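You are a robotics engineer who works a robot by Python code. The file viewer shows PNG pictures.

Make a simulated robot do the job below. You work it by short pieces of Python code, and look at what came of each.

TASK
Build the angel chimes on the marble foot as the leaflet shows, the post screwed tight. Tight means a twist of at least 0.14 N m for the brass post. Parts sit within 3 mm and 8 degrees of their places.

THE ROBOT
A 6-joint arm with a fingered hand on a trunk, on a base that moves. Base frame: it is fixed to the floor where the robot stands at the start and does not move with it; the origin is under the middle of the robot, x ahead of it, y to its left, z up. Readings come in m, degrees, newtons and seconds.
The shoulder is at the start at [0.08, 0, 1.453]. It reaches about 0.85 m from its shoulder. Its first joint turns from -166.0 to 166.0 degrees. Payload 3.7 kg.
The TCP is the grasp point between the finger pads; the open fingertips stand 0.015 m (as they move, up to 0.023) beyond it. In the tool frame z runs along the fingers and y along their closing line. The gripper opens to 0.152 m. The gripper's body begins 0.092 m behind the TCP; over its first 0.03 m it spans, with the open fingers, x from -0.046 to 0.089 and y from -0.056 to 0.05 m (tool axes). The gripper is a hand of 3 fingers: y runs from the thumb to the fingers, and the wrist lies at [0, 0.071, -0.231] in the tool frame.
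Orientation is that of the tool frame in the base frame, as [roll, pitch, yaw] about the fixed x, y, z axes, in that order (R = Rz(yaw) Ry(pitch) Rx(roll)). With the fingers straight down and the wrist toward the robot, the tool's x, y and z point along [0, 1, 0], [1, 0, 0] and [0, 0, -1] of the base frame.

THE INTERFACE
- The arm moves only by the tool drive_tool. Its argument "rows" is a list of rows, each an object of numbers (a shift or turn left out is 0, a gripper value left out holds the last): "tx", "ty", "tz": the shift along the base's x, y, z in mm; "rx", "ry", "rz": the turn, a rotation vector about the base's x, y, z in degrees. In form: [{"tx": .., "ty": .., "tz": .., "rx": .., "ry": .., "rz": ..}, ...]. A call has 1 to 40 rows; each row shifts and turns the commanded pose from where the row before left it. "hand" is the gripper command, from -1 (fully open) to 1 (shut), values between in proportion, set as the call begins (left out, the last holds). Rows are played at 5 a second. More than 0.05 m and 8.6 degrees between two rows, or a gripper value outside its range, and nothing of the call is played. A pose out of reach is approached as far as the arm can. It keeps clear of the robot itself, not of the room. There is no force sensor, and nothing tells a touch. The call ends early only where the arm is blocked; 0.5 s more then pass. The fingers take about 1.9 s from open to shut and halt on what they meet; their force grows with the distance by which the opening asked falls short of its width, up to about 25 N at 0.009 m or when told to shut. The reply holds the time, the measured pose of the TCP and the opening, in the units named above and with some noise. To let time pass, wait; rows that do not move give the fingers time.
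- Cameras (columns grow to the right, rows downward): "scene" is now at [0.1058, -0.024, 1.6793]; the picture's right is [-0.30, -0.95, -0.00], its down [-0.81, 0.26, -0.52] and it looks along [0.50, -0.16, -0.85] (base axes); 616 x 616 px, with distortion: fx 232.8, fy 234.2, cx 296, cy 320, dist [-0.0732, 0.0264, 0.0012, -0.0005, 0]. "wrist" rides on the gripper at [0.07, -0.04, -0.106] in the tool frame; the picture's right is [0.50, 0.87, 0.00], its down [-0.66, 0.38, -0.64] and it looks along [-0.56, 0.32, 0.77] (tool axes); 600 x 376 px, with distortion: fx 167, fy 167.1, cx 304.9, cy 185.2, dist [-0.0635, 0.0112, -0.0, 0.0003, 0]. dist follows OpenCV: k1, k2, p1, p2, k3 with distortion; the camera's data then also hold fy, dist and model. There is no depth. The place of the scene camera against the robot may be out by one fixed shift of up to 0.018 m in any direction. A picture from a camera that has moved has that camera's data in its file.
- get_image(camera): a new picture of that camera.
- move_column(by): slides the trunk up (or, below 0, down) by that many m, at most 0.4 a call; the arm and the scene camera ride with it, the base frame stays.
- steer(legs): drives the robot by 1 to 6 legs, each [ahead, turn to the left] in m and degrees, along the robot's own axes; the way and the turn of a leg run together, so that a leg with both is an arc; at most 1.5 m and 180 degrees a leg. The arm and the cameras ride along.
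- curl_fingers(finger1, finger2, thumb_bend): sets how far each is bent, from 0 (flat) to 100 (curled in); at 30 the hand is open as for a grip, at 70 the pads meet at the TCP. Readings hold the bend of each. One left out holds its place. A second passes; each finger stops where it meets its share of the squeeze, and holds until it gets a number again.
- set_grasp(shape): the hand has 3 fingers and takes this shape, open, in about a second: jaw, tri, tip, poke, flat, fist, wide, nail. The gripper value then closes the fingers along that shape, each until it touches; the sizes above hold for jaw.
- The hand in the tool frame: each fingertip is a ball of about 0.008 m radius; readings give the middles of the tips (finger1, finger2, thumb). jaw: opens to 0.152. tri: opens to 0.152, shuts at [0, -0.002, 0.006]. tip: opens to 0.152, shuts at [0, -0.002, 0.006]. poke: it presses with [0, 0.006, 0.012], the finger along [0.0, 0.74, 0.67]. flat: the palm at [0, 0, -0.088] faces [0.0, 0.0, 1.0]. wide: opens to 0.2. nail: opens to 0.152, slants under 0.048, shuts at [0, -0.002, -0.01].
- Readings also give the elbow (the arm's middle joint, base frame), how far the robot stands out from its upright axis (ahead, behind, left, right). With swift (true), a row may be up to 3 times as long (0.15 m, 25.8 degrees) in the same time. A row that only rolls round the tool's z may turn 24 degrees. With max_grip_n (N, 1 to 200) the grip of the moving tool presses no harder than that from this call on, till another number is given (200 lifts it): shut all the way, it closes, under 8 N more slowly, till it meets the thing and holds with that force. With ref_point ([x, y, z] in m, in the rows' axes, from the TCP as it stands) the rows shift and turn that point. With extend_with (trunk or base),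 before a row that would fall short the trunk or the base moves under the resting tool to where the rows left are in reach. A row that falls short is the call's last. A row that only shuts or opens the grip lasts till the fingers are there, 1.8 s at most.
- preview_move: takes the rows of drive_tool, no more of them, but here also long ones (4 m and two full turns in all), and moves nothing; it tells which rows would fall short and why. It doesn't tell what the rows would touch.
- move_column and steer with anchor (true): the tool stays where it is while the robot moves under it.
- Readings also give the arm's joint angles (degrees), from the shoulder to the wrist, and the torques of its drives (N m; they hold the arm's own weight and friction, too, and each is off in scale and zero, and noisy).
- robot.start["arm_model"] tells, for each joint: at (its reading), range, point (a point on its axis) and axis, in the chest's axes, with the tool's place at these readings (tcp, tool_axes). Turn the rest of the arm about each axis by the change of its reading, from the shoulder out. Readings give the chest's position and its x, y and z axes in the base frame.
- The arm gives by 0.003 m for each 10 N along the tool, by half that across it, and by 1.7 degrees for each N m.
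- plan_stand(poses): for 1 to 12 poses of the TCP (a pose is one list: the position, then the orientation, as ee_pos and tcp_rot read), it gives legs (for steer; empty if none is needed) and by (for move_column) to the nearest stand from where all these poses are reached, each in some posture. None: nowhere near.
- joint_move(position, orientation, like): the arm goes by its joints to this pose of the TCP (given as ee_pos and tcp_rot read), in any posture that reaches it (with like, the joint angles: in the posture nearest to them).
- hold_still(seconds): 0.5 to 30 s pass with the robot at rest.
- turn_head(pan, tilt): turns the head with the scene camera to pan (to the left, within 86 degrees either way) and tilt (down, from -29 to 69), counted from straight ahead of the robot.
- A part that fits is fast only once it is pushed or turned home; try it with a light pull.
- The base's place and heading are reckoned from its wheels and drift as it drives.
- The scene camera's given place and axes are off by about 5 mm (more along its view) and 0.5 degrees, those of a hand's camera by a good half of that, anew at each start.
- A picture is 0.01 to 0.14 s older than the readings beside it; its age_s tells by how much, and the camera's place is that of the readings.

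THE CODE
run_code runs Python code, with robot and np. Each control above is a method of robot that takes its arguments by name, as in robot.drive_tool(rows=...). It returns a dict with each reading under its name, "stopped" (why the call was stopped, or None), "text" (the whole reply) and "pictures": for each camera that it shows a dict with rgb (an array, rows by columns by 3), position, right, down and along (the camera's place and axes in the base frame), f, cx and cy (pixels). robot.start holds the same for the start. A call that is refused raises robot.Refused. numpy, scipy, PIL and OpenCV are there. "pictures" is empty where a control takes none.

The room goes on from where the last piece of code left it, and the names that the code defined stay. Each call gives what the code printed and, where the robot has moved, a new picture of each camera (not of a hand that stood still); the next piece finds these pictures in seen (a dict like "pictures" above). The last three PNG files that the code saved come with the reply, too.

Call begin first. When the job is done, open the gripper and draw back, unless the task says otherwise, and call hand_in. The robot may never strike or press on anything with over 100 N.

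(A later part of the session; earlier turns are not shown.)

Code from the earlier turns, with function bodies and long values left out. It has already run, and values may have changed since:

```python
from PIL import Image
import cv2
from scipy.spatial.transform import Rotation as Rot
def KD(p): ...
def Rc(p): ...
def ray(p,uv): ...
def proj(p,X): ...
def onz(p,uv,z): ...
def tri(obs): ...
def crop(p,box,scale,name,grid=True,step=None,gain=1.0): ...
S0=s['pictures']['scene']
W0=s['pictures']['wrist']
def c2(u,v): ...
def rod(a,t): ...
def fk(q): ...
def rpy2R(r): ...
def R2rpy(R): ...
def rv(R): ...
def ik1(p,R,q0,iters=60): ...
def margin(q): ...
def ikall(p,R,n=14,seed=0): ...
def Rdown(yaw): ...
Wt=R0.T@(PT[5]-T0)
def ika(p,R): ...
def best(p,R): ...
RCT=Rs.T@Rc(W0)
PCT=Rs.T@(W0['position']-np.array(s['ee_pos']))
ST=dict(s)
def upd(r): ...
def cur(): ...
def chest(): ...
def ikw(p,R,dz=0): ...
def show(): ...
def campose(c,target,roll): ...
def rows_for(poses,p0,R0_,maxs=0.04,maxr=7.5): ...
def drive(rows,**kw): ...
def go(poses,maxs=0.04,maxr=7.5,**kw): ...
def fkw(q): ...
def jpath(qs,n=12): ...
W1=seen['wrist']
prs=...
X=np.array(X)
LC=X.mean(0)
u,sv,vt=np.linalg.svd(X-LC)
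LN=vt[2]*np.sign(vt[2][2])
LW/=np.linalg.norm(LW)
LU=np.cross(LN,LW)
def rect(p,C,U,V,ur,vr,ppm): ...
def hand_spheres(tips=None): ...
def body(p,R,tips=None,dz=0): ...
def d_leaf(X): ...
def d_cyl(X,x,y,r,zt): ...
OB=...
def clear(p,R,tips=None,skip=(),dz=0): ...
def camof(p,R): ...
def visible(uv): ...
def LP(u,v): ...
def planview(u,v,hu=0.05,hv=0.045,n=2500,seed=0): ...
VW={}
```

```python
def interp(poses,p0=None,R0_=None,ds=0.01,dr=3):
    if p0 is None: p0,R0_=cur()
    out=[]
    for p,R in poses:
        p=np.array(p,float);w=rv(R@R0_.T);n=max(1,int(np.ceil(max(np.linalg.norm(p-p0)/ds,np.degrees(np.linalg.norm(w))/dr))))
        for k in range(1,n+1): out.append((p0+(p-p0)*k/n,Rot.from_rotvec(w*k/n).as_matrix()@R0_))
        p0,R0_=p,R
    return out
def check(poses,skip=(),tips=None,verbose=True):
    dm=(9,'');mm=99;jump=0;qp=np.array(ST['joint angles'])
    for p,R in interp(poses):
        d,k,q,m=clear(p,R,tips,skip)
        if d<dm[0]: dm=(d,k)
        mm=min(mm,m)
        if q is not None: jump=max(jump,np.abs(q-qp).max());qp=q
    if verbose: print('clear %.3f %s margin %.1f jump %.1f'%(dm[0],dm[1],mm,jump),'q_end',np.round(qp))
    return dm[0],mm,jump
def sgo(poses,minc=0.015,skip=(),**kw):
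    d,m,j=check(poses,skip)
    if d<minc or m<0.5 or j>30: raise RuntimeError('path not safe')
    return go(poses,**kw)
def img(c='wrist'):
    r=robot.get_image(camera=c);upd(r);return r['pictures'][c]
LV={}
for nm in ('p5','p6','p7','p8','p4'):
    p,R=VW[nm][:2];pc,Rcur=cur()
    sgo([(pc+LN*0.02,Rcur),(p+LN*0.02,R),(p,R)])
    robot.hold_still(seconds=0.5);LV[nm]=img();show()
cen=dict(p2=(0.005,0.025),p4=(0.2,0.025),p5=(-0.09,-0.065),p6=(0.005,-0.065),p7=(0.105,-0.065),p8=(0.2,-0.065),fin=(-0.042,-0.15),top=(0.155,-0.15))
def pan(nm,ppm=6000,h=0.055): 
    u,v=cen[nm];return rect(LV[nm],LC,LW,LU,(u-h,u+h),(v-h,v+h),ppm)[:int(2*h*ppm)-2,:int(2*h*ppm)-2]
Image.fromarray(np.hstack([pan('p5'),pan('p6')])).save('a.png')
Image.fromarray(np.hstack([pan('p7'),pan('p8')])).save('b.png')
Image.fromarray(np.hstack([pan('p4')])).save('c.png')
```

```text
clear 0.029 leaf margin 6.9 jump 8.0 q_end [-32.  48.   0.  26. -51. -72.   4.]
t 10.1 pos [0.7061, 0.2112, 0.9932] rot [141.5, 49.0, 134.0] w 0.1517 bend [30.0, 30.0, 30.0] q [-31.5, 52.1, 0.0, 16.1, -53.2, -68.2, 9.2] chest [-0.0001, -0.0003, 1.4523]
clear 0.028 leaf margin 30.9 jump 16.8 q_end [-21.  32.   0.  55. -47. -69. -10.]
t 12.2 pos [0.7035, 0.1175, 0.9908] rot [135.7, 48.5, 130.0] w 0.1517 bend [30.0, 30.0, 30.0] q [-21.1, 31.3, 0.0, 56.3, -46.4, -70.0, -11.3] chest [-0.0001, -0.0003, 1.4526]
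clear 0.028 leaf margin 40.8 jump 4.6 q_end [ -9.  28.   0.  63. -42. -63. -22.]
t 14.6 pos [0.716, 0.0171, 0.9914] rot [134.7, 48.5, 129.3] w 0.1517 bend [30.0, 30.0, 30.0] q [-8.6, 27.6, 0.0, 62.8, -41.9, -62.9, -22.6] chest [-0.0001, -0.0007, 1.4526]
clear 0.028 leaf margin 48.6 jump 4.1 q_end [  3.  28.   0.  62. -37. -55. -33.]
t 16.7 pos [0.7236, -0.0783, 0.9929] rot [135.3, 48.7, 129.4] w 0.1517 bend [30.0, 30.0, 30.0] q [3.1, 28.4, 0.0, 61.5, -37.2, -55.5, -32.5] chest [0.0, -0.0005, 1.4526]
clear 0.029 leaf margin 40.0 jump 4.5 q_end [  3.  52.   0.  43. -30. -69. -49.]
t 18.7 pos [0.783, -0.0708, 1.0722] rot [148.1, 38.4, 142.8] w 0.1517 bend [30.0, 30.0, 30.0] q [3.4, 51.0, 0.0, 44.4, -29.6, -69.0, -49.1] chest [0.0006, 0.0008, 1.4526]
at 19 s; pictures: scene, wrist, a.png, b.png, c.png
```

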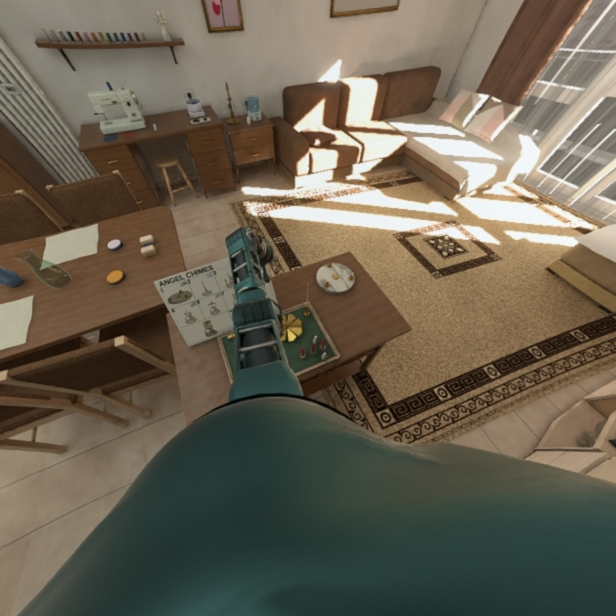

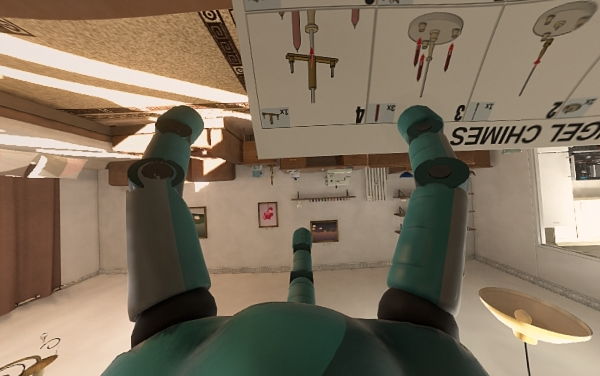

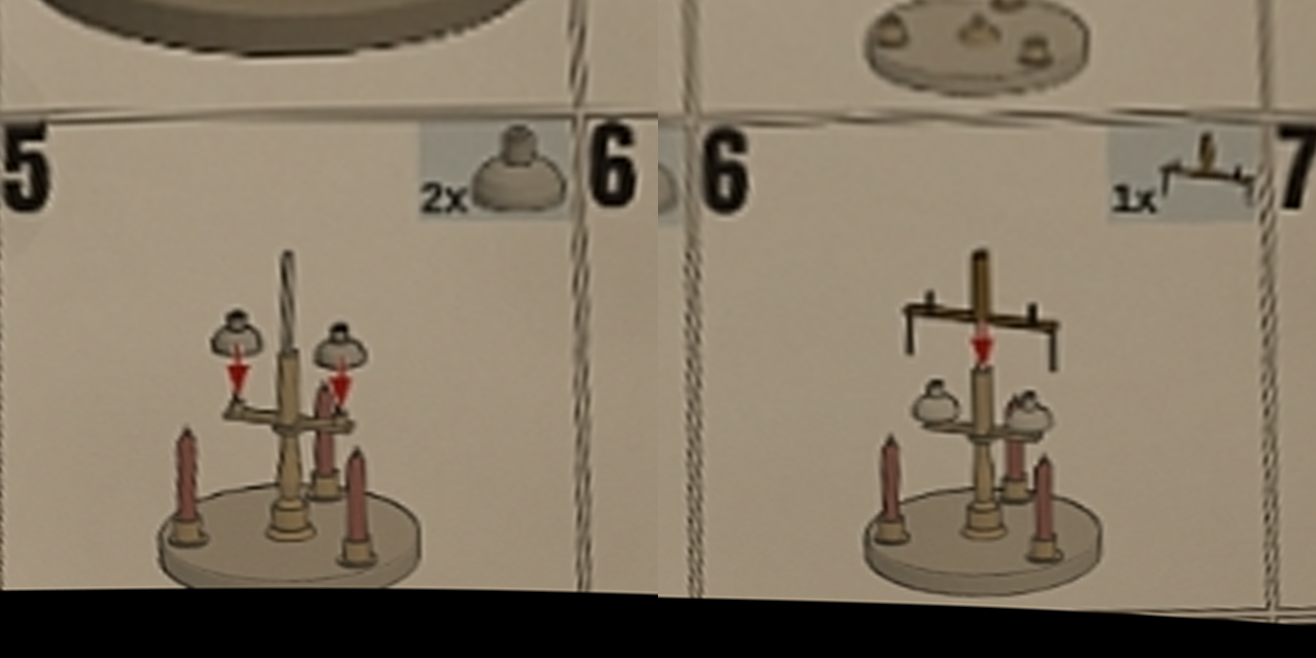

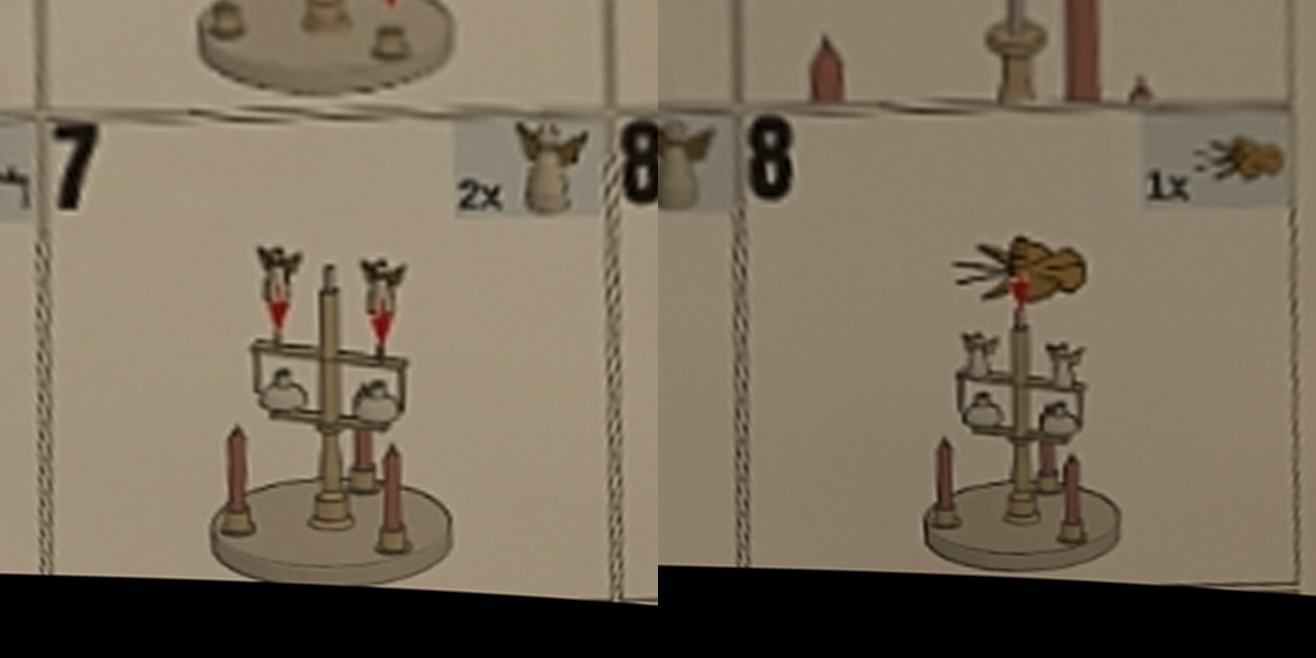

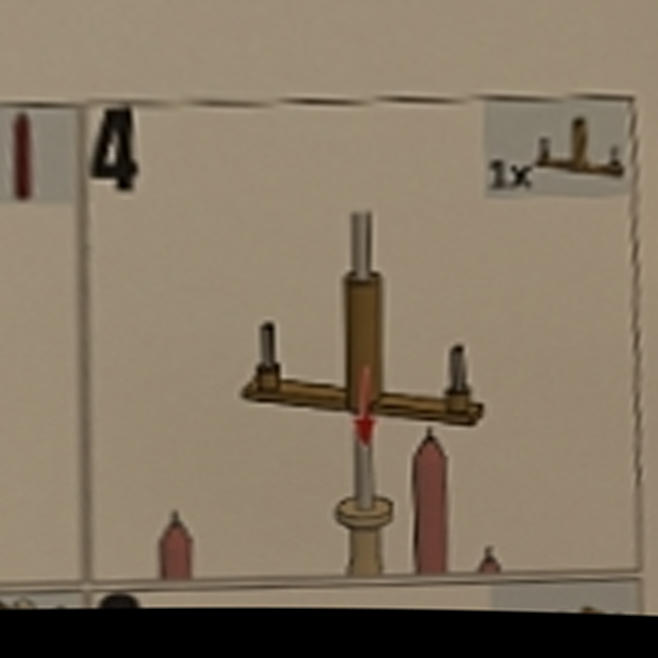

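```python
cen['p3']=(0.105,0.025)
p,R=VW['p2'][:2];pc,Rcur=cur()
p=p+LW*0.05
sgo([(pc+LN*0.02,Rcur),(p+LN*0.02,R),(p,R)]);robot.hold_still(seconds=0.5);LV['p2']=LV['p3']=img();show()
p,R=VW['fin'][:2];pc,Rcur=cur()
sgo([(pc+LN*0.03,Rcur),(p+LN*0.03+[0,0,0.02],R),(p,R)]);robot.hold_still(seconds=0.5);LV['fin']=img();show()
p=p+LW*0.17+LN*0.0+[0,0,0.0]
sgo([(p,R)]);robot.hold_still(seconds=0.5);LV['top']=img();show()
Image.fromarray(np.hstack([pan('p2'),pan('p3')])).save('a.png')
Image.fromarray(np.hstack([pan('fin',7000,0.048),pan('top',7000,0.048)])).save('b.png')
```

```text
clear 0.033 leaf margin 22.2 jump 9.3 q_end [  6.  62.   0.  24.  18. -78. -33.]
t 21.7 pos [0.7724, 0.0389, 1.0819] rot [124.3, -10.8, 115.8] w 0.1517 bend [30.0, 30.0, 30.0] q [5.9, 61.7, 0.0, 23.9, 17.5, -78.1, -32.7] chest [-0.0001, 0.0005, 1.4526]
clear 0.029 leaf margin 18.2 jump 12.9 q_end [-30.  45.   0.  24. -54. -79.  -2.]
t 25.6 pos [0.6599, 0.1536, 0.9493] rot [164.7, 48.7, 149.5] w 0.1517 bend [30.0, 30.0, 30.0] q [-30.5, 45.4, 0.0, 22.7, -54.5, -78.9, -1.1] chest [0.0003, 0.0004, 1.4531]
clear -0.002 arm1 margin 28.8 jump 8.1 q_end [-11.  28.   0.  57. -53. -73. -27.]
Traceback (most recent call last):
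  File "code12", line 9, in <module>
    sgo([(p,R)]);robot.hold_still(seconds=0.5);LV['top']=img();show()
    ~~~^^^^^^^^^
  File "code11", line 21, in sgo
    if d<minc or m<0.5 or j>30: raise RuntimeError('path not safe')
                                ^^^^^^^^^^^^^^^^^^^^^^^^^^^^^^^^^^^
RuntimeError: path not safe
at 26 s; pictures: scene, wrist
```

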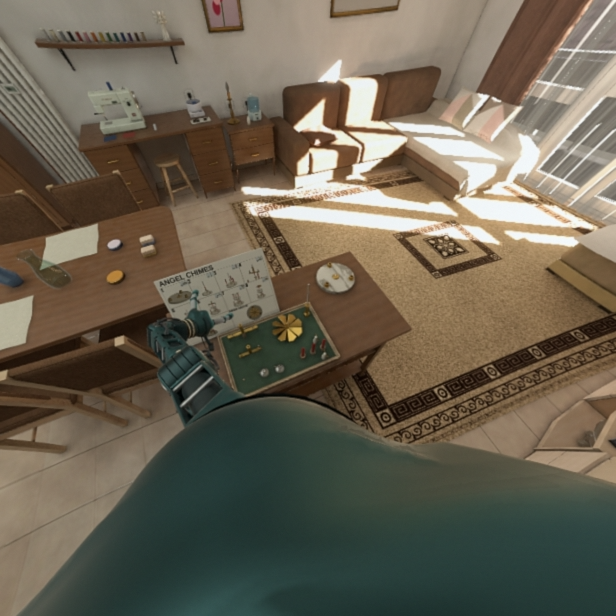

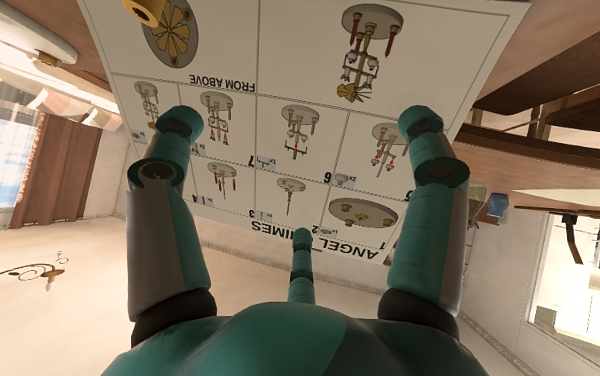

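```python
LV['top']=LV['fin']
Image.fromarray(np.hstack([pan('p2'),pan('p3')])).save('a.png')
Image.fromarray(np.hstack([pan('fin',7000,0.052),pan('top',7000,0.052)])).save('b.png')
```

```text
at 26 s; pictures: a.png, b.png
```

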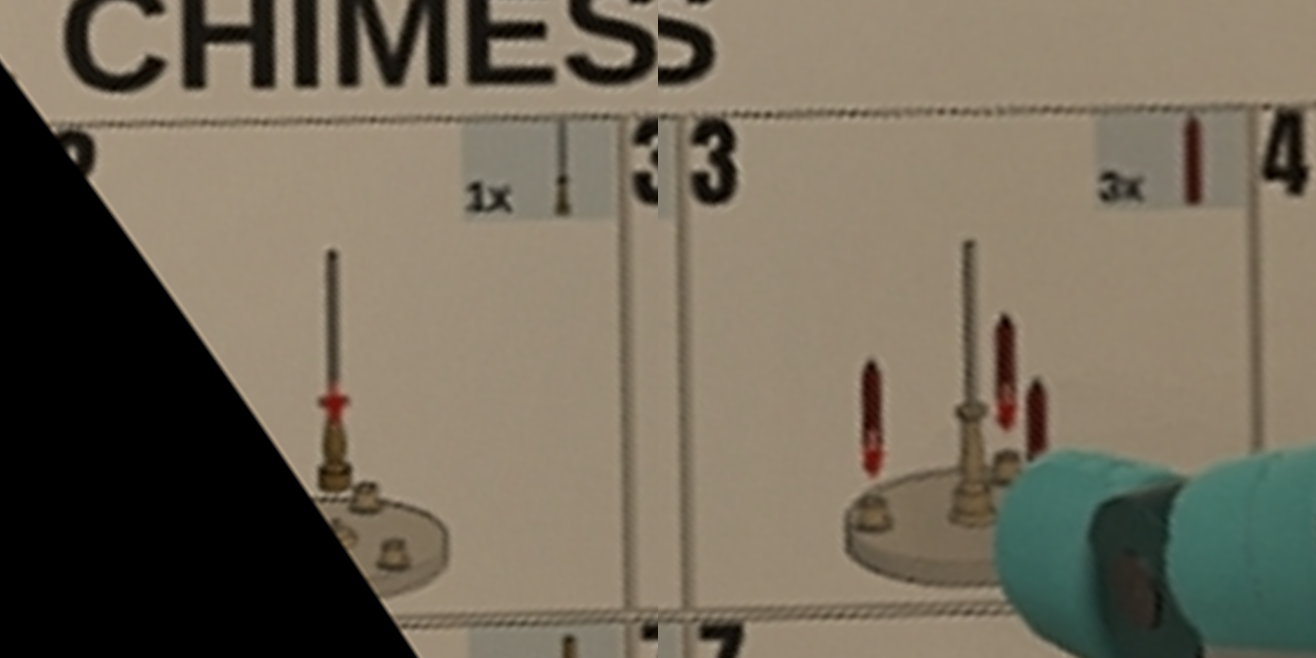

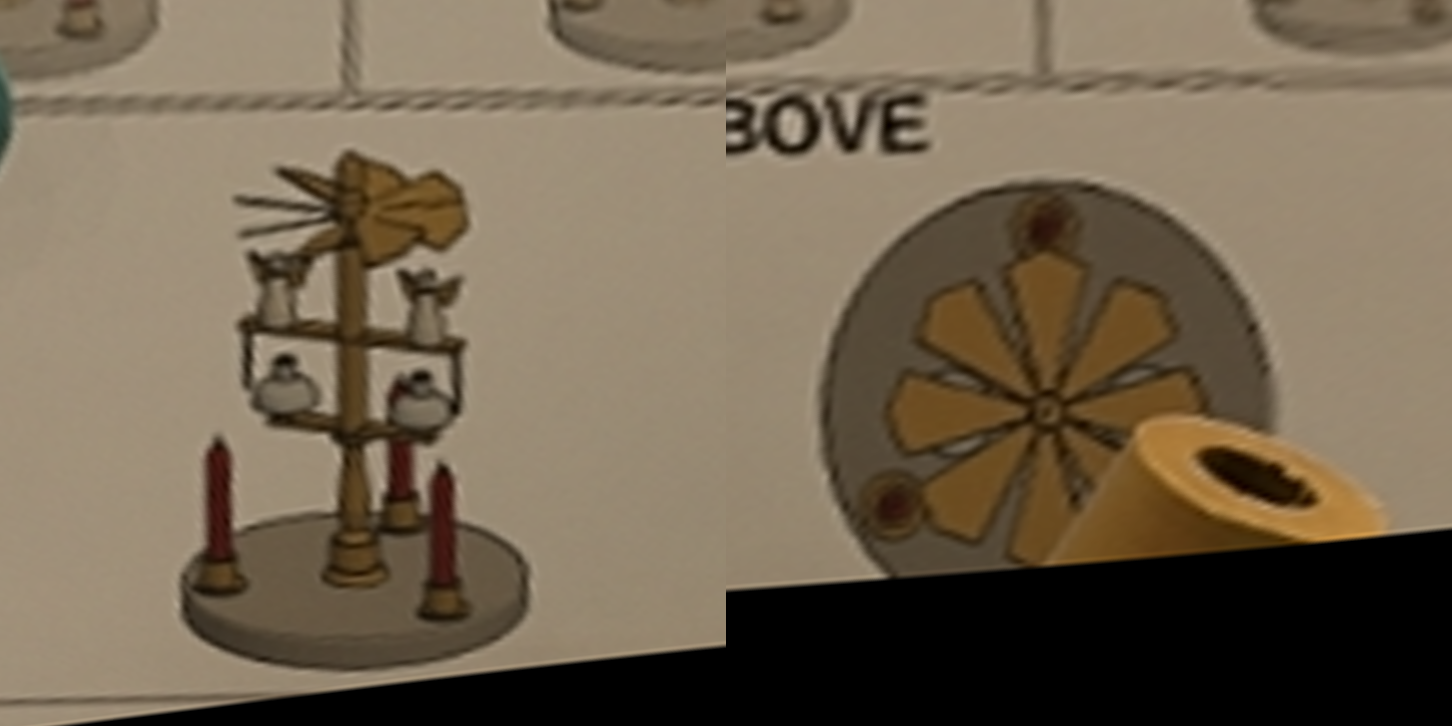

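```python
pc,Rcur=cur()
tgt=(np.array([0.56,0.03,0.96]),Rdown(-170))
sgo([(pc+LN*0.06+[0,0,0.03],Rcur),(np.array([0.58,0.05,1.0]),Rdown(-170)),tgt])
L=[]
for i in range(10):
    r=upd(robot.get_image(camera='wrist'));L.append(r['ee_pos']+r['tcp_rot']+list(r['pictures']['wrist']['position'])+r['joint angles'])
print(np.array(L)); print(r['text'])
```

```text
clear 0.039 arm1 margin 12.1 jump 14.1 q_end [-12.  33.   0.  66. -40. -98. -94.]
Traceback (most recent call last):
  File "code14", line 7, in <module>
    r=upd(robot.get_image(camera='wrist'));L.append(r['ee_pos']+r['tcp_rot']+list(r['pictures']['wrist']['position'])+r['joint angles'])
                                                    ~^^^^^^^^^^
KeyError: 'ee_pos'
at 29 s; pictures: scene, wrist
```

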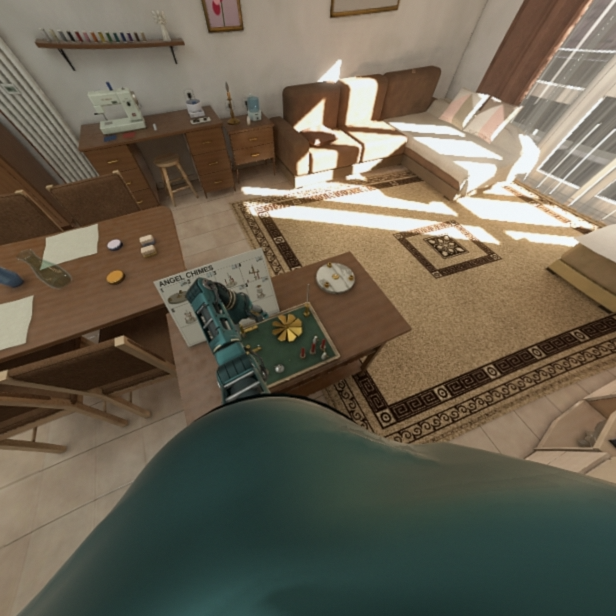

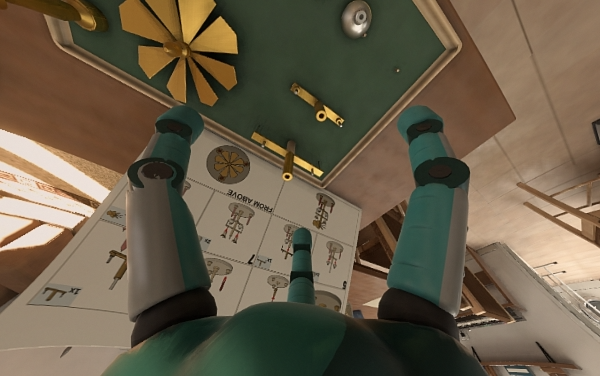

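```python
print(r.keys(), r['text'])
L=[];C=[]
for i in range(8):
    r=upd(robot.hold_still(seconds=0.5));L.append(r['ee_pos']+r['tcp_rot']+r['joint angles']+r['chest position'])
    p=img();C.append(np.r_[p['position'],p['along'],p['right'],p['age_s']])
print(np.array(L));print(np.array(C));print(np.std(L,0),np.std(C,0))
print(r['text'])
```

```text
dict_keys(['stopped', 'text', 'taken', 'pictures']) taken
[[   0.56      0.0314    0.9593 -179.8      -0.3    -169.8     -12.3      32.9       0.       65.8     -40.6     -98.2     -94.2       0.0004   -0.0002
     1.4533]
 [   0.5601    0.0315    0.9593 -179.8      -0.3    -169.8     -12.3      32.9       0.       65.8     -40.6     -98.2     -94.2       0.0004   -0.0001
     1.4533]
 [   0.5602    0.0315    0.9593 -179.8      -0.3    -169.8     -12.3      32.9       0.       65.8     -40.6     -98.2     -94.2       0.0005    0.
     1.4533]
 [   0.5602    0.0315    0.9593 -179.8      -0.3    -169.8     -12.3      32.9       0.       65.8     -40.6     -98.2     -94.2       0.0006    0.
     1.4533]
 [   0.5602    0.0315    0.9593 -179.8      -0.3    -169.8     -12.3      32.9       0.       65.8     -40.6     -98.2     -94.2       0.0006   -0.0001
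     1.4533]
 [   0.5602    0.0315    0.9593 -179.8      -0.3    -169.8     -12.3      32.9       0.       65.8     -40.6     -98.2     -94.2       0.0006   -0.0001
     1.4533]
 [   0.5602    0.0315    0.9593 -179.8      -0.3    -169.8     -12.3      32.9       0.       65.8     -40.6     -98.2     -94.2       0.0006   -0.0001
     1.4533]
 [   0.5602    0.0315    0.9593 -179.8      -0.3    -169.8     -12.3      32.9       0.       65.8     -40.6     -98.2     -94.2       0.0006   -0.0001
     1.4533]]
[[ 0.4978 -0.0192  1.0684  0.4885  0.4127 -0.7688 -0.6453  0.764   0.0001  0.052 ]
 [ 0.4979 -0.0196  1.0686  0.4883  0.4122 -0.7691 -0.6454  0.7639 -0.0004  0.028 ]
 [ 0.498  -0.0196  1.0685  0.4883  0.4122 -0.7692 -0.6454  0.7639 -0.0003  0.037 ]
 [ 0.498  -0.0196  1.0685  0.4882  0.4122 -0.7692 -0.6454  0.7639 -0.0003  0.047 ]
 [ 0.498  -0.0196  1.0685  0.4882  0.4122 -0.7692 -0.6454  0.7639 -0.0003  0.023 ]
 [ 0.498  -0.0196  1.0685  0.4882  0.4122 -0.7692 -0.6454  0.7639 -0.0003  0.032 ]
 [ 0.498  -0.0196  1.0685  0.4882  0.4122 -0.7692 -0.6454  0.7639 -0.0003  0.042 ]
 [ 0.498  -0.0196  1.0685  0.4882  0.4122 -0.7692 -0.6454  0.7639 -0.0003  0.051 ]]
[0.0001 0.     0.     0.     0.     0.     0.     0.     0.     0.     0.     0.     0.     0.0001 0.0001 0.    ] [0.0001 0.0001 0.     0.0001 0.0002 0.0001 0.     0.     0.0001 0.0101]
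clock: 33.4
ee_pos: [0.5602, 0.0315, 0.9593]
tcp_rot: [-179.8, -0.3, -169.8]
gripper_width: 0.1517
shape: jaw
bend: [30.0, 30.0, 30.0]
fingertips: [[0.0737, 0.0421, 0.0059], [-0.0736, 0.042, 0.0069], [0.0005, -0.0843, 0.006]]
joint angles: [-12.3, 32.9, 0.0, 65.8, -40.6, -98.2, -94.2]
joint torques: [0.07, 20.46, 0.34, 5.32, -0.67, 0.04, 0.01]
elbow: [0.2908, 0.0451, 1.183]
trunk travel left (down, up): [-0.813, 0.027]
robot x, y, heading: [-0.0028, -0.0027, -0.1]
stands out: [0.637, 0.268, 0.304, 0.304]
chest position: [0.0006, -0.0001, 1.4533]
chest axes: [[1.0, 0.0, 0.0], [0.0, 1.0, 0.0], [0.0, 0.0, 1.0]]
head pan, tilt: [-17.4, 58.7]
at 33 s; pictures: scene, wrist
```

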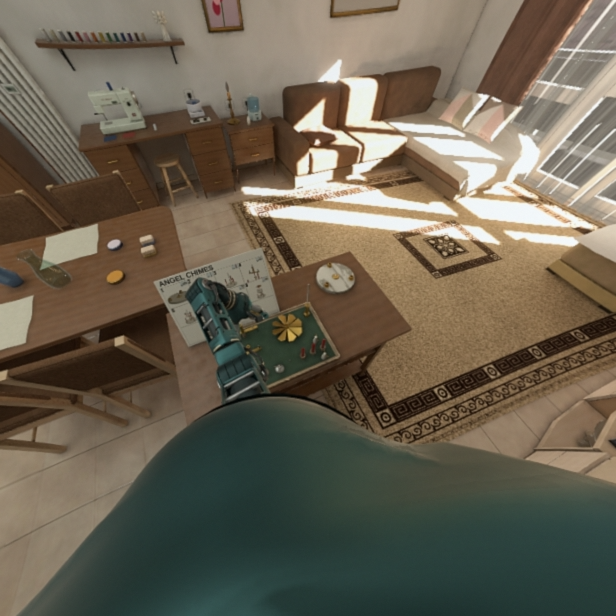

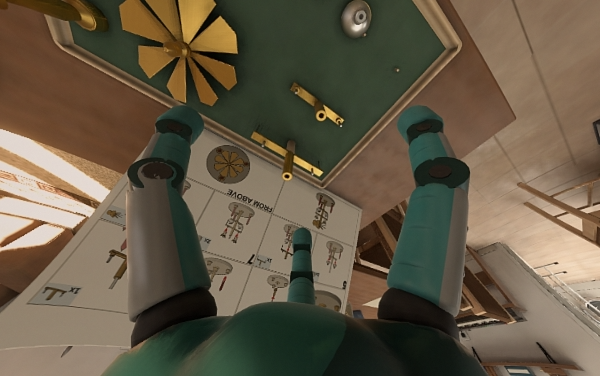

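```python
CMD=list(cur())
def go(poses,maxs=0.04,maxr=7.5,**kw):
    r=drive(rows_for(poses,CMD[0],CMD[1],maxs,maxr),**kw)
    if r.get('stopped') or 'short' in r['text']:
        print(r['text']);CMD[0],CMD[1]=cur()
    else: CMD[0],CMD[1]=np.array(poses[-1][0],float),np.array(poses[-1][1])
    return r
DB=[]
def snap(tag='',wait=0.5,n=1):
    r=upd(robot.hold_still(seconds=wait));p=img()
    if n>1:
        a=[p['rgb'].astype(float)]+[img()['rgb'].astype(float) for i in range(n-1)]
        p=dict(p);p['rgb']=np.clip(np.mean(a,0)+.5,0,255).astype(np.uint8)
    p=dict(p);p['tag']=tag;p['ee']=np.array(r['ee_pos']);p['R']=rpy2R(r['tcp_rot']);p['cmd']=(CMD[0].copy(),CMD[1].copy());p['q']=np.array(r['joint angles']);p['chest']=np.array(r['chest position']);p['chestax']=np.array(r['chest axes']);p['tips']=np.array(r['fingertips']);p['tq']=np.array(r['joint torques']);p['id']=len(DB)
    DB.append(p)
    print(p['id'],tag,'ee',p['ee'],'err mm',((p['ee']-CMD[0])*1000).round(1),'deg',np.degrees(rv(p['R']@CMD[1].T)).round(2),'chest',p['chest'])
    return p
def Rt(yaw,tilt=0,az=0):
    # fingers down with yaw, then fingers tilted by 'tilt' toward azimuth az
    a=np.array([np.sin(np.radians(az)),-np.cos(np.radians(az)),0])
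    return rod(a,np.radians(tilt))@Rdown(yaw)
print(Rt(0,20,0)[:,2])
snap('s0')
for p,R in [((0.58,0.05,0.925),Rt(-170)),((0.52,0.06,0.90),Rt(-135)),((0.50,0.02,0.90),Rt(-105)),((0.46,0.0,0.88),Rt(-150)),((0.50,-0.03,0.93),Rt(170,15,0)),((0.53,-0.10,0.93),Rt(150,25,0)),((0.50,-0.12,0.95),Rt(-160)),((0.48,-0.15,0.95),Rt(-130))]:
    try:
        sgo([(np.array(p),R)]);snap('sv')
    except RuntimeError as e: print(e)
def sheet(ids,name,cols=2):
    ims=[DB[i]['rgb'].copy() for i in ids]
    for im,i in zip(ims,ids): cv2.putText(im,str(i),(5,365),0,.7,(255,255,0),2)
    while len(ims)%cols: ims.append(np.zeros_like(ims[0]))
    Image.fromarray(np.vstack([np.hstack(ims[i:i+cols]) for i in range(0,len(ims),cols)])).save(name)
sheet(list(range(1,len(DB))),'a.png')
```

```text
[ 0.342  -0.     -0.9397]
0 s0 ee [0.5602 0.0315 0.9593] err mm [0. 0. 0.] deg [0. 0. 0.] chest [ 0.0006 -0.0001  1.4533]
clear 0.019 arm1 margin 18.5 jump 4.7 q_end [-14.  39.   0.  46. -40. -89. -84.]
1 sv ee [0.5797 0.0511 0.9252] err mm [-0.3  1.1  0.2] deg [0.24 0.35 0.2 ] chest [0.001  0.0002 1.4533]
clear -0.005 arm1 margin 26.5 jump 3.5 q_end [ -16.   18.    0.   77.  -35.  -76. -117.]
path not safe
clear -0.005 arm1 margin 15.8 jump 3.9 q_end [  -6.    9.    0.   90.  -15.  -62. -156.]
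path not safe
clear -0.009 arm1 margin 25.3 jump 4.6 q_end [ -10.    9.    0.   87.  -38.  -82. -109.]
path not safe
clear 0.021 arm1 margin 15.9 jump 5.8 q_end [ -6.  13.   0.  91. -40. -99. -77.]
2 sv ee [ 0.4989 -0.0299  0.9325] err mm [-1.1  0.1  2.5] deg [-0.05  0.08  0.03] chest [-0.0002 -0.001   1.4532]
clear -0.002 cand margin 15.8 jump 1.9 q_end [  6.  15.   0.  87. -34. -95. -63.]
path not safe
clear 0.023 cand margin 16.5 jump 3.9 q_end [   8.   18.    0.   89.  -35.  -86. -122.]
3 sv ee [ 0.5012 -0.1182  0.9544] err mm [1.2 1.8 4.4] deg [ 0.06  0.13 -0.1 ] chest [ 0.     -0.0011  1.4532]
clear 0.035 cand margin 15.0 jump 3.6 q_end [  17.   12.    0.   98.  -16.  -73. -157.]
4 sv ee [ 0.4826 -0.1506  0.9527] err mm [ 2.6 -0.6  2.7] deg [-0.14 -0.01 -0.1 ] chest [-0.0002 -0.0011  1.4532]
at 41 s; pictures: scene, wrist, a.png
```

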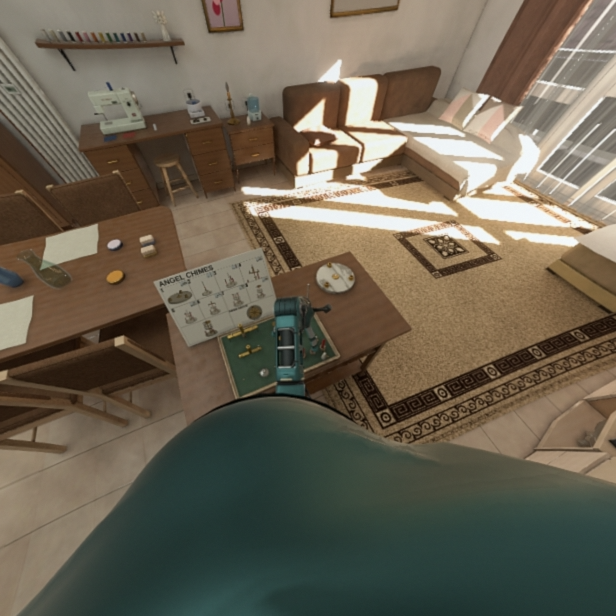

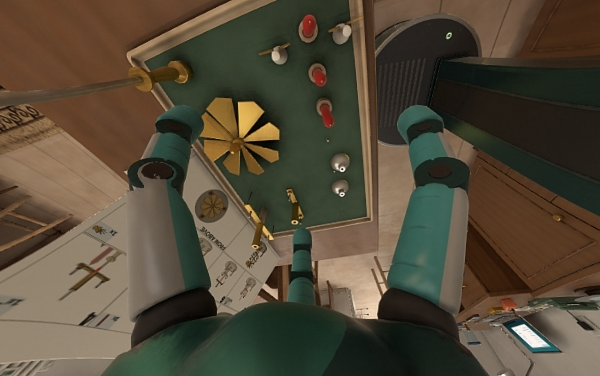

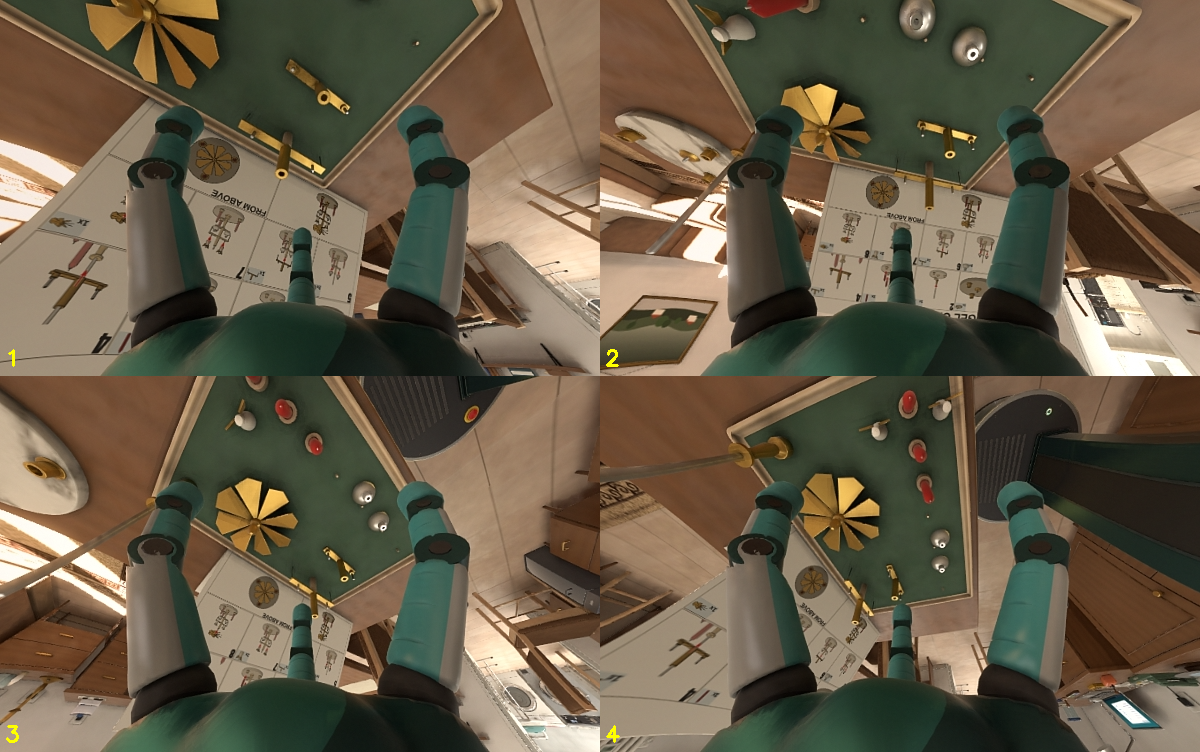

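```python
def rel(d,wait=0.5,**kw):
    r=upd(robot.drive_tool(rows=[dict(tx=float(d[0]),ty=float(d[1]),tz=float(d[2]))],**kw));a=np.array(r['ee_pos']);t=r['clock']
    r=upd(robot.hold_still(seconds=wait));return a,np.array(r['ee_pos']),t
p0=np.array(ST['ee_pos'])
for d in [(0,0,0),(0,0,0),(0,0,20),(0,0,0),(0,0,-20),(0,0,0),(1,0,0),(1,0,0),(1,0,0),(-1,0,0),(-1,0,0),(-1,0,0),(0,1,0),(0,1,0),(0,-1,0),(0,-1,0),(0,0,1),(0,0,1),(0,0,-1),(0,0,-1),(0,30,0),(0,-30,0)]:
    a,b,t=rel(d);print(d,((a-p0)*1000).round(1),((b-p0)*1000).round(1),ST['tcp_rot'],ST['chest position'],ST['joint angles'],t)
```

```text
(0, 0, 0) [0.1 0.2 0. ] [0.2 0.1 0.1] [-179.9, -0.1, -130.1] [-0.0001, -0.0009, 1.4532] [16.5, 12.1, 0.0, 98.1, -15.7, -73.0, -156.9] 41.1
(0, 0, 0) [0.1 0.1 0.1] [0.1 0.1 0.1] [-179.9, -0.1, -130.1] [-0.0002, -0.0009, 1.4532] [16.5, 12.1, 0.0, 98.1, -15.7, -73.0, -156.9] 41.9
(0, 0, 20) [-1.7  0.7 19.5] [-1.7  0.6 19.4] [-179.9, -0.1, -130.1] [-0.0002, -0.0009, 1.4532] [16.6, 12.7, 0.0, 101.4, -15.4, -76.8, -158.0] 43.0
(0, 0, 0) [-1.6  0.6 19.4] [-1.6  0.6 19.4] [-179.9, -0.1, -130.1] [-0.0002, -0.001, 1.4532] [16.6, 12.7, 0.0, 101.4, -15.5, -76.8, -158.0] 43.8
(0, 0, -20) [-0.7 -0.7  1.9] [-1.7 -0.2  1.7] [-179.9, -0.1, -130.1] [-0.0002, -0.001, 1.4532] [16.8, 11.9, 0.0, 98.6, -15.6, -73.3, -157.3] 45.0
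(0, 0, 0) [-1.5 -0.2  1.7] [-1.5 -0.2  1.8] [-179.9, -0.1, -130.1] [-0.0001, -0.001, 1.4532] [16.8, 11.9, 0.0, 98.6, -15.5, -73.3, -157.3] 45.7
(1, 0, 0) [-1.3 -1.2  1.3] [-1.2 -1.2  1.4] [-179.9, -0.1, -130.1] [-0.0002, -0.0009, 1.4532] [16.8, 12.0, 0.0, 98.1, -15.6, -73.0, -157.2] 46.7
(1, 0, 0) [ 1.7 -0.3  0.5] [ 1.7 -0.3  0.6] [-179.9, -0.1, -130.1] [-0.0002, -0.0009, 1.4532] [16.7, 12.2, 0.0, 97.9, -15.7, -73.0, -157.0] 47.7
(1, 0, 0) [ 1.4 -0.4 -1.7] [ 1.5 -0.4 -1.6] [-179.9, -0.1, -130.1] [-0.0002, -0.0009, 1.4532] [16.7, 12.4, 0.0, 97.4, -15.7, -72.7, -157.0] 48.7
(-1, 0, 0) [1.3 0.  0.1] [1.3 0.  0.1] [-179.9, -0.1, -130.1] [-0.0001, -0.001, 1.4532] [16.7, 12.2, 0.0, 97.7, -15.7, -72.7, -157.0] 49.7
(-1, 0, 0) [1.3 0.  0.2] [1.4 0.  0.2] [-179.9, -0.1, -130.1] [-0.0002, -0.001, 1.4532] [16.7, 12.2, 0.0, 97.6, -15.7, -72.7, -157.0] 50.5
(-1, 0, 0) [-1.6  0.  -1.3] [-1.5 -0.1 -1.4] [-179.9, -0.1, -130.1] [-0.0001, -0.001, 1.4532] [16.7, 11.9, 0.0, 98.1, -15.7, -72.9, -157.0] 51.5
(0, 1, 0) [-0.9  0.3 -2.2] [-0.9  0.3 -2.3] [-179.9, -0.1, -130.1] [-0.0002, -0.001, 1.4532] [16.5, 11.9, 0.0, 98.1, -15.8, -72.9, -156.9] 52.4
(0, 1, 0) [-2.9  3.3 -1.4] [-2.9  3.3 -1.4] [-179.9, -0.1, -130.1] [-0.0001, -0.001, 1.4532] [16.3, 11.7, 0.0, 98.3, -15.9, -73.0, -156.6] 53.5
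(0, -1, 0) [-1.   1.1 -0.9] [-1.   1.2 -1. ] [-179.9, -0.1, -130.1] [-0.0002, -0.0009, 1.4532] [16.5, 11.7, 0.0, 98.3, -15.8, -72.9, -156.8] 54.5
(0, -1, 0) [-0.3 -0.1 -0.8] [-0.3 -0.2 -0.7] [-179.9, -0.1, -130.1] [-0.0002, -0.0009, 1.4532] [16.6, 11.9, 0.0, 98.0, -15.7, -72.8, -156.9] 55.5
(0, 0, 1) [-0.9  0.   1. ] [-0.8  0.   1. ] [-179.9, -0.1, -130.1] [-0.0002, -0.001, 1.4532] [16.6, 11.9, 0.0, 98.2, -15.7, -73.0, -157.0] 56.5
(0, 0, 1) [-0.8  0.1  0.6] [-0.8  0.1  0.6] [-179.9, -0.1, -130.1] [-0.0002, -0.001, 1.4532] [16.6, 12.0, 0.0, 98.3, -15.7, -73.2, -157.1] 57.5
(0, 0, -1) [-1.2 -0.2  0. ] [-0.9 -0.2  0.3] [-179.9, -0.1, -130.1] [-0.0002, -0.001, 1.4532] [16.7, 12.0, 0.0, 98.2, -15.6, -73.0, -157.1] 58.7
(0, 0, -1) [-0.7 -0.1 -1. ] [-0.7 -0.1 -1. ] [-179.9, -0.1, -130.1] [-0.0002, -0.0009, 1.4532] [16.7, 12.0, 0.0, 97.8, -15.7, -72.7, -157.0] 59.7
(0, 30, 0) [-1.9 30.8 -1.5] [-1.9 30.8 -1.4] [-179.9, -0.1, -130.1] [-0.0003, -0.0005, 1.4532] [12.1, 10.5, 0.0, 99.9, -18.4, -74.5, -152.8] 61.0
(0, -30, 0) [-0.1 -0.6 -2.7] [-1.2 -1.1 -1.2] [180.0, 0.0, -130.1] [-0.0008, -0.0009, 1.4521] [16.7, 12.1, 0.0, 97.7, -15.5, -72.8, -157.0] 62.2
at 63 s; pictures: scene, wrist
```

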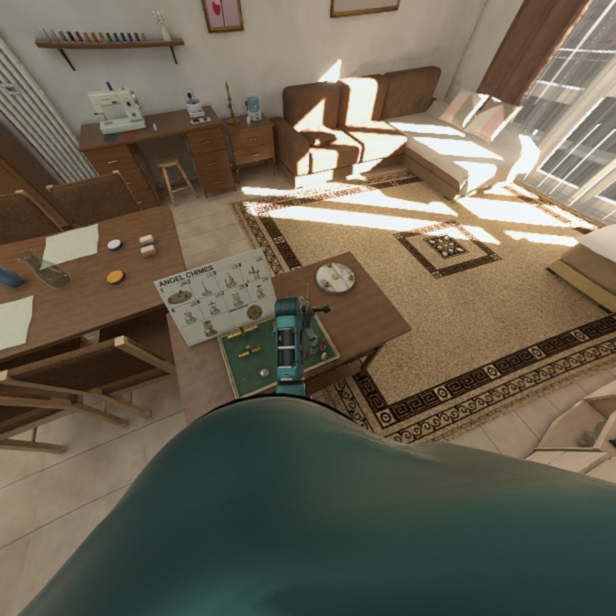

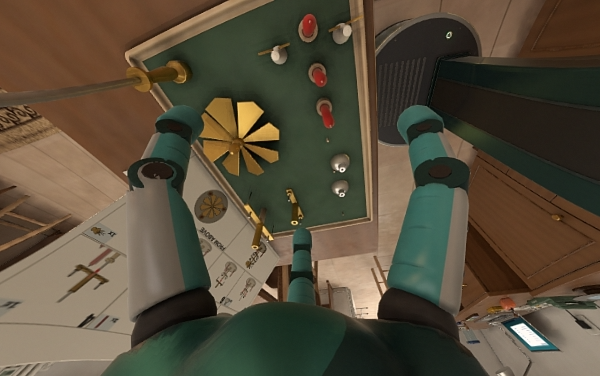

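```python
prev=np.array(ST['ee_pos'])
for st in (0.02,0.1,0.2,0.4,0.6):
    out=[]
    for k in range(5):
        r=upd(robot.drive_tool(rows=[dict(tx=st*(1 if k<5 else -1))]));b=np.array(r['ee_pos']);out.append(((b-prev)*1000).round(1).tolist());prev=b
    print(st,out)
    r=upd(robot.drive_tool(rows=[dict(tx=-5*st)]));prev=np.array(r['ee_pos'])
print('multi small rows')
for k in range(6):
    r=upd(robot.drive_tool(rows=[dict(tz=0.1*(1 if k<3 else -1))]*20));b=np.array(r['ee_pos']);print(((b-prev)*1000).round(1),r['clock']);prev=b
```

```text
0.02 [[0.0, 0.1, 0.0], [-0.1, 0.1, 0.0], [0.0, 0.0, 0.0], [0.0, 0.0, 0.0], [0.0, 0.0, 0.0]]
0.1 [[-0.7, 0.0, -0.6], [0.0, 0.0, 0.1], [0.1, 0.0, 0.0], [-0.7, -0.7, 0.5], [-0.6, 0.9, -0.5]]
0.2 [[2.4, -2.1, -0.8], [0.1, 0.0, 0.1], [0.0, 0.0, 0.0], [0.2, 1.2, -0.4], [1.4, -0.5, 0.4]]
0.4 [[0.0, 0.1, -0.1], [-0.1, 0.0, 0.0], [0.9, 0.3, -1.4], [-0.3, -2.8, 3.0], [1.2, 0.8, -0.5]]
0.6 [[-0.3, -0.8, -0.8], [0.5, -0.9, 0.8], [2.0, 0.6, -1.1], [-0.1, 0.0, -0.1], [0.3, 1.0, -0.2]]
multi small rows
[ 1.  -0.7  0.6] 79.3
[-0.8 -0.8  2.7] 83.5
[0.3 1.9 1.7] 87.6
[ 1.2 -1.3 -2.7] 91.7
[-2.8 -0.1 -1.5] 95.9
[ 1.3  1.7 -0.5] 100.0
at 100 s; pictures: scene, wrist
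```

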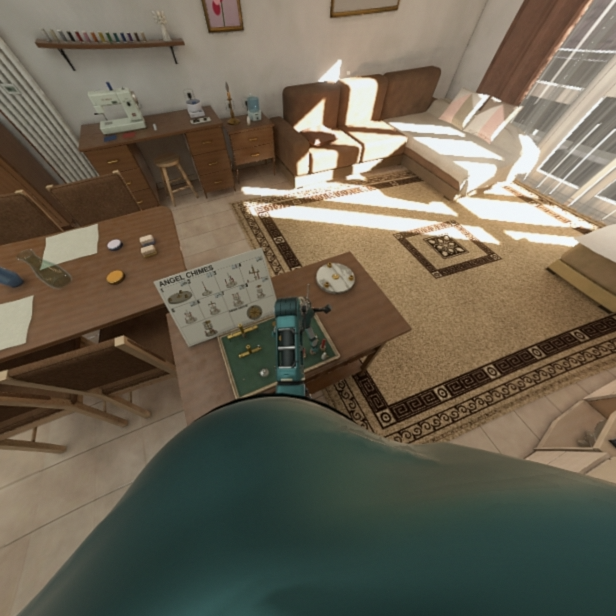

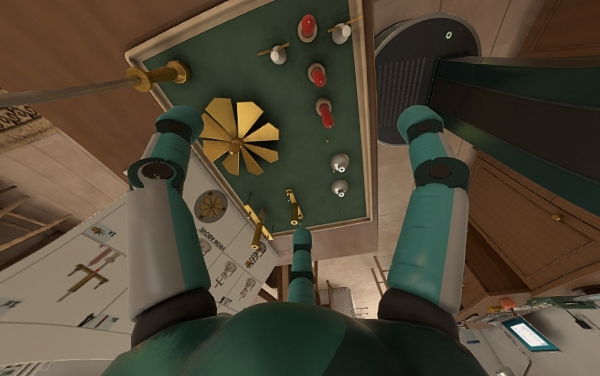

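```python
def gray(p): return cv2.cvtColor(p['rgb'],cv2.COLOR_RGB2GRAY)
MASK=np.full((376,600),255,np.uint8)
for poly in ([(150,100),(210,100),(210,135),(195,190),(222,300),(125,345),(120,165),(148,140)],[(392,100),(448,100),(452,140),(475,165),(468,345),(372,320),(378,280),(408,180)],[(286,220),(318,220),(322,310),(282,310)],[(90,376),(130,335),(215,308),(300,295),(385,312),(465,330),(500,376)]):
    cv2.fillPoly(MASK,[np.array(poly)],0)
ref=img();g0=gray(ref);m=np.zeros_like(MASK);m[5:225,205:372]=255
pts=cv2.goodFeaturesToTrack(g0,80,0.02,5,mask=m&MASK)
X=np.array([onz(ref,u[0],0.81) for u in pts]);e0=np.array(ST['ee_pos'])
for k in range(12):
    d=[dict(tx=1.),dict(tx=-1.)][k%2]
    r=upd(robot.drive_tool(rows=[d]));r=upd(robot.hold_still(seconds=0.5));p=img()
    n,st,_=cv2.calcOpticalFlowPyrLK(g0,gray(p),pts,None,winSize=(13,13),maxLevel=2)
    fl=(n-pts)[:,0];pr=proj(p,X)-pts[:,0]
    print(((np.array(r['ee_pos'])-e0)*1000).round(1),((p['position']-ref['position'])*1000).round(1),'flow',np.median(fl,0).round(2),'pred',np.median(pr,0).round(2),r['joint angles'])
```

```text
[ 2.   0.1 -0.3] [ 0.7  0.9 -0.3] flow [ 0.75 -0.47] pred [-0.11 -0.75] [16.6, 12.1, 0.0, 97.7, -15.6, -72.9, -156.9]
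[ 1.6 -1.9 -0.3] [ 0.5  1.7 -0.2] flow [ 0.1  -0.55] pred [-0.29 -1.22] [16.6, 12.0, 0.0, 97.9, -15.6, -72.9, -156.9]
[ 2.8  0.3 -1.7] [1.1 0.  0.4] flow [ 0.71 -0.42] pred [ 0.64 -0.38] [16.6, 12.1, 0.0, 97.7, -15.6, -72.8, -156.9]
[ 0.8 -0.5 -1. ] [ 0.9 -0.5 -0.6] flow [ 0.11 -0.43] pred [ 0.61 -0.27] [16.6, 12.0, 0.0, 97.9, -15.6, -72.9, -156.9]
[ 2.2 -0.9  0.2] [1.  0.2 1. ] flow [ 0.88 -0.57] pred [ 0.86 -0.45] [16.6, 12.2, 0.0, 97.8, -15.5, -73.0, -157.0]
[-1.1 -1.1 -1.4] [-0.5  0.3 -0.2] flow [-0.32  0.14] pred [-0.24 -0.26] [16.8, 11.9, 0.0, 98.0, -15.4, -72.9, -157.1]
[ 1.4 -1.1 -0.7] [0.8 0.9 0.2] flow [ 0.48 -0.41] pred [ 0.05 -1.02] [16.6, 12.1, 0.0, 97.8, -15.6, -72.8, -157.0]
[ 1.3 -1.1 -0.8] [0.8 1.  0.1] flow [ 0.43 -0.39] pred [-0.01 -1.06] [16.6, 12.0, 0.0, 97.8, -15.5, -72.8, -157.0]
[ 1.3 -1.1 -0.7] [0.8 1.  0.1] flow [ 0.42 -0.4 ] pred [-0.01 -1.05] [16.6, 12.1, 0.0, 97.8, -15.5, -72.8, -157.0]
[ 0.  -2.  -1.7] [-0.1  0.8 -0.1] flow [-0.31  0.24] pred [-0.62 -0.9 ] [16.8, 11.9, 0.0, 98.0, -15.4, -72.8, -157.1]
[ 1.4 -0.8 -1.2] [ 0.8  0.3 -0.6] flow [ 0.44 -0.3 ] pred [ 0.53 -0.11] [16.6, 12.1, 0.0, 97.8, -15.5, -72.8, -157.0]
[ 0.7  0.4 -2.5] [ 0.2  0.4 -2.1] flow [-0.32 -0.33] pred [-0.01  0.07] [16.7, 11.9, 0.0, 98.0, -15.5, -72.9, -157.0]
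at 112 s; pictures: scene, wrist
```

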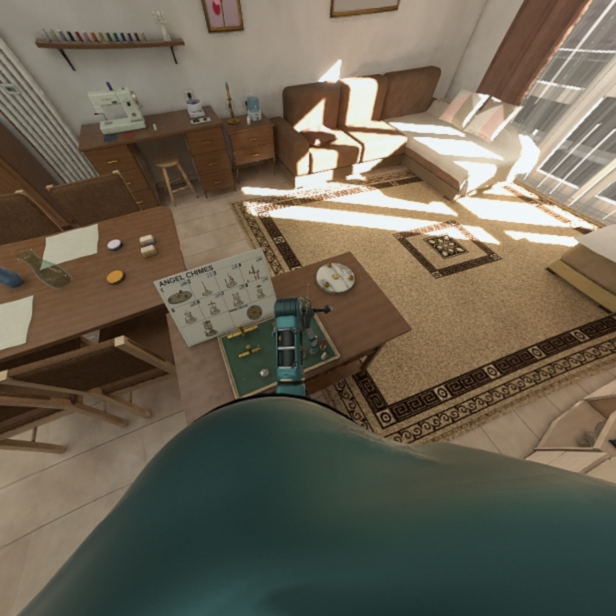

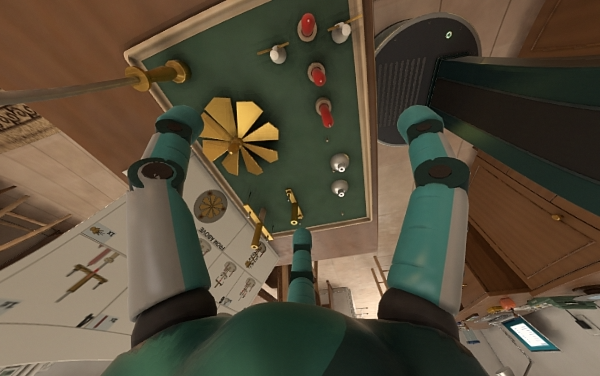

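```python
crop(DB[1],(225,45,365,190),8,'a.png',gain=1.3)
crop(DB[2],(280,0,400,220),6,'b.png',gain=1.3)
crop(DB[4],(0,0,380,190),4,'c.png',gain=1.3)
```

```text
at 112 s; pictures: a.png, b.png, c.png
```

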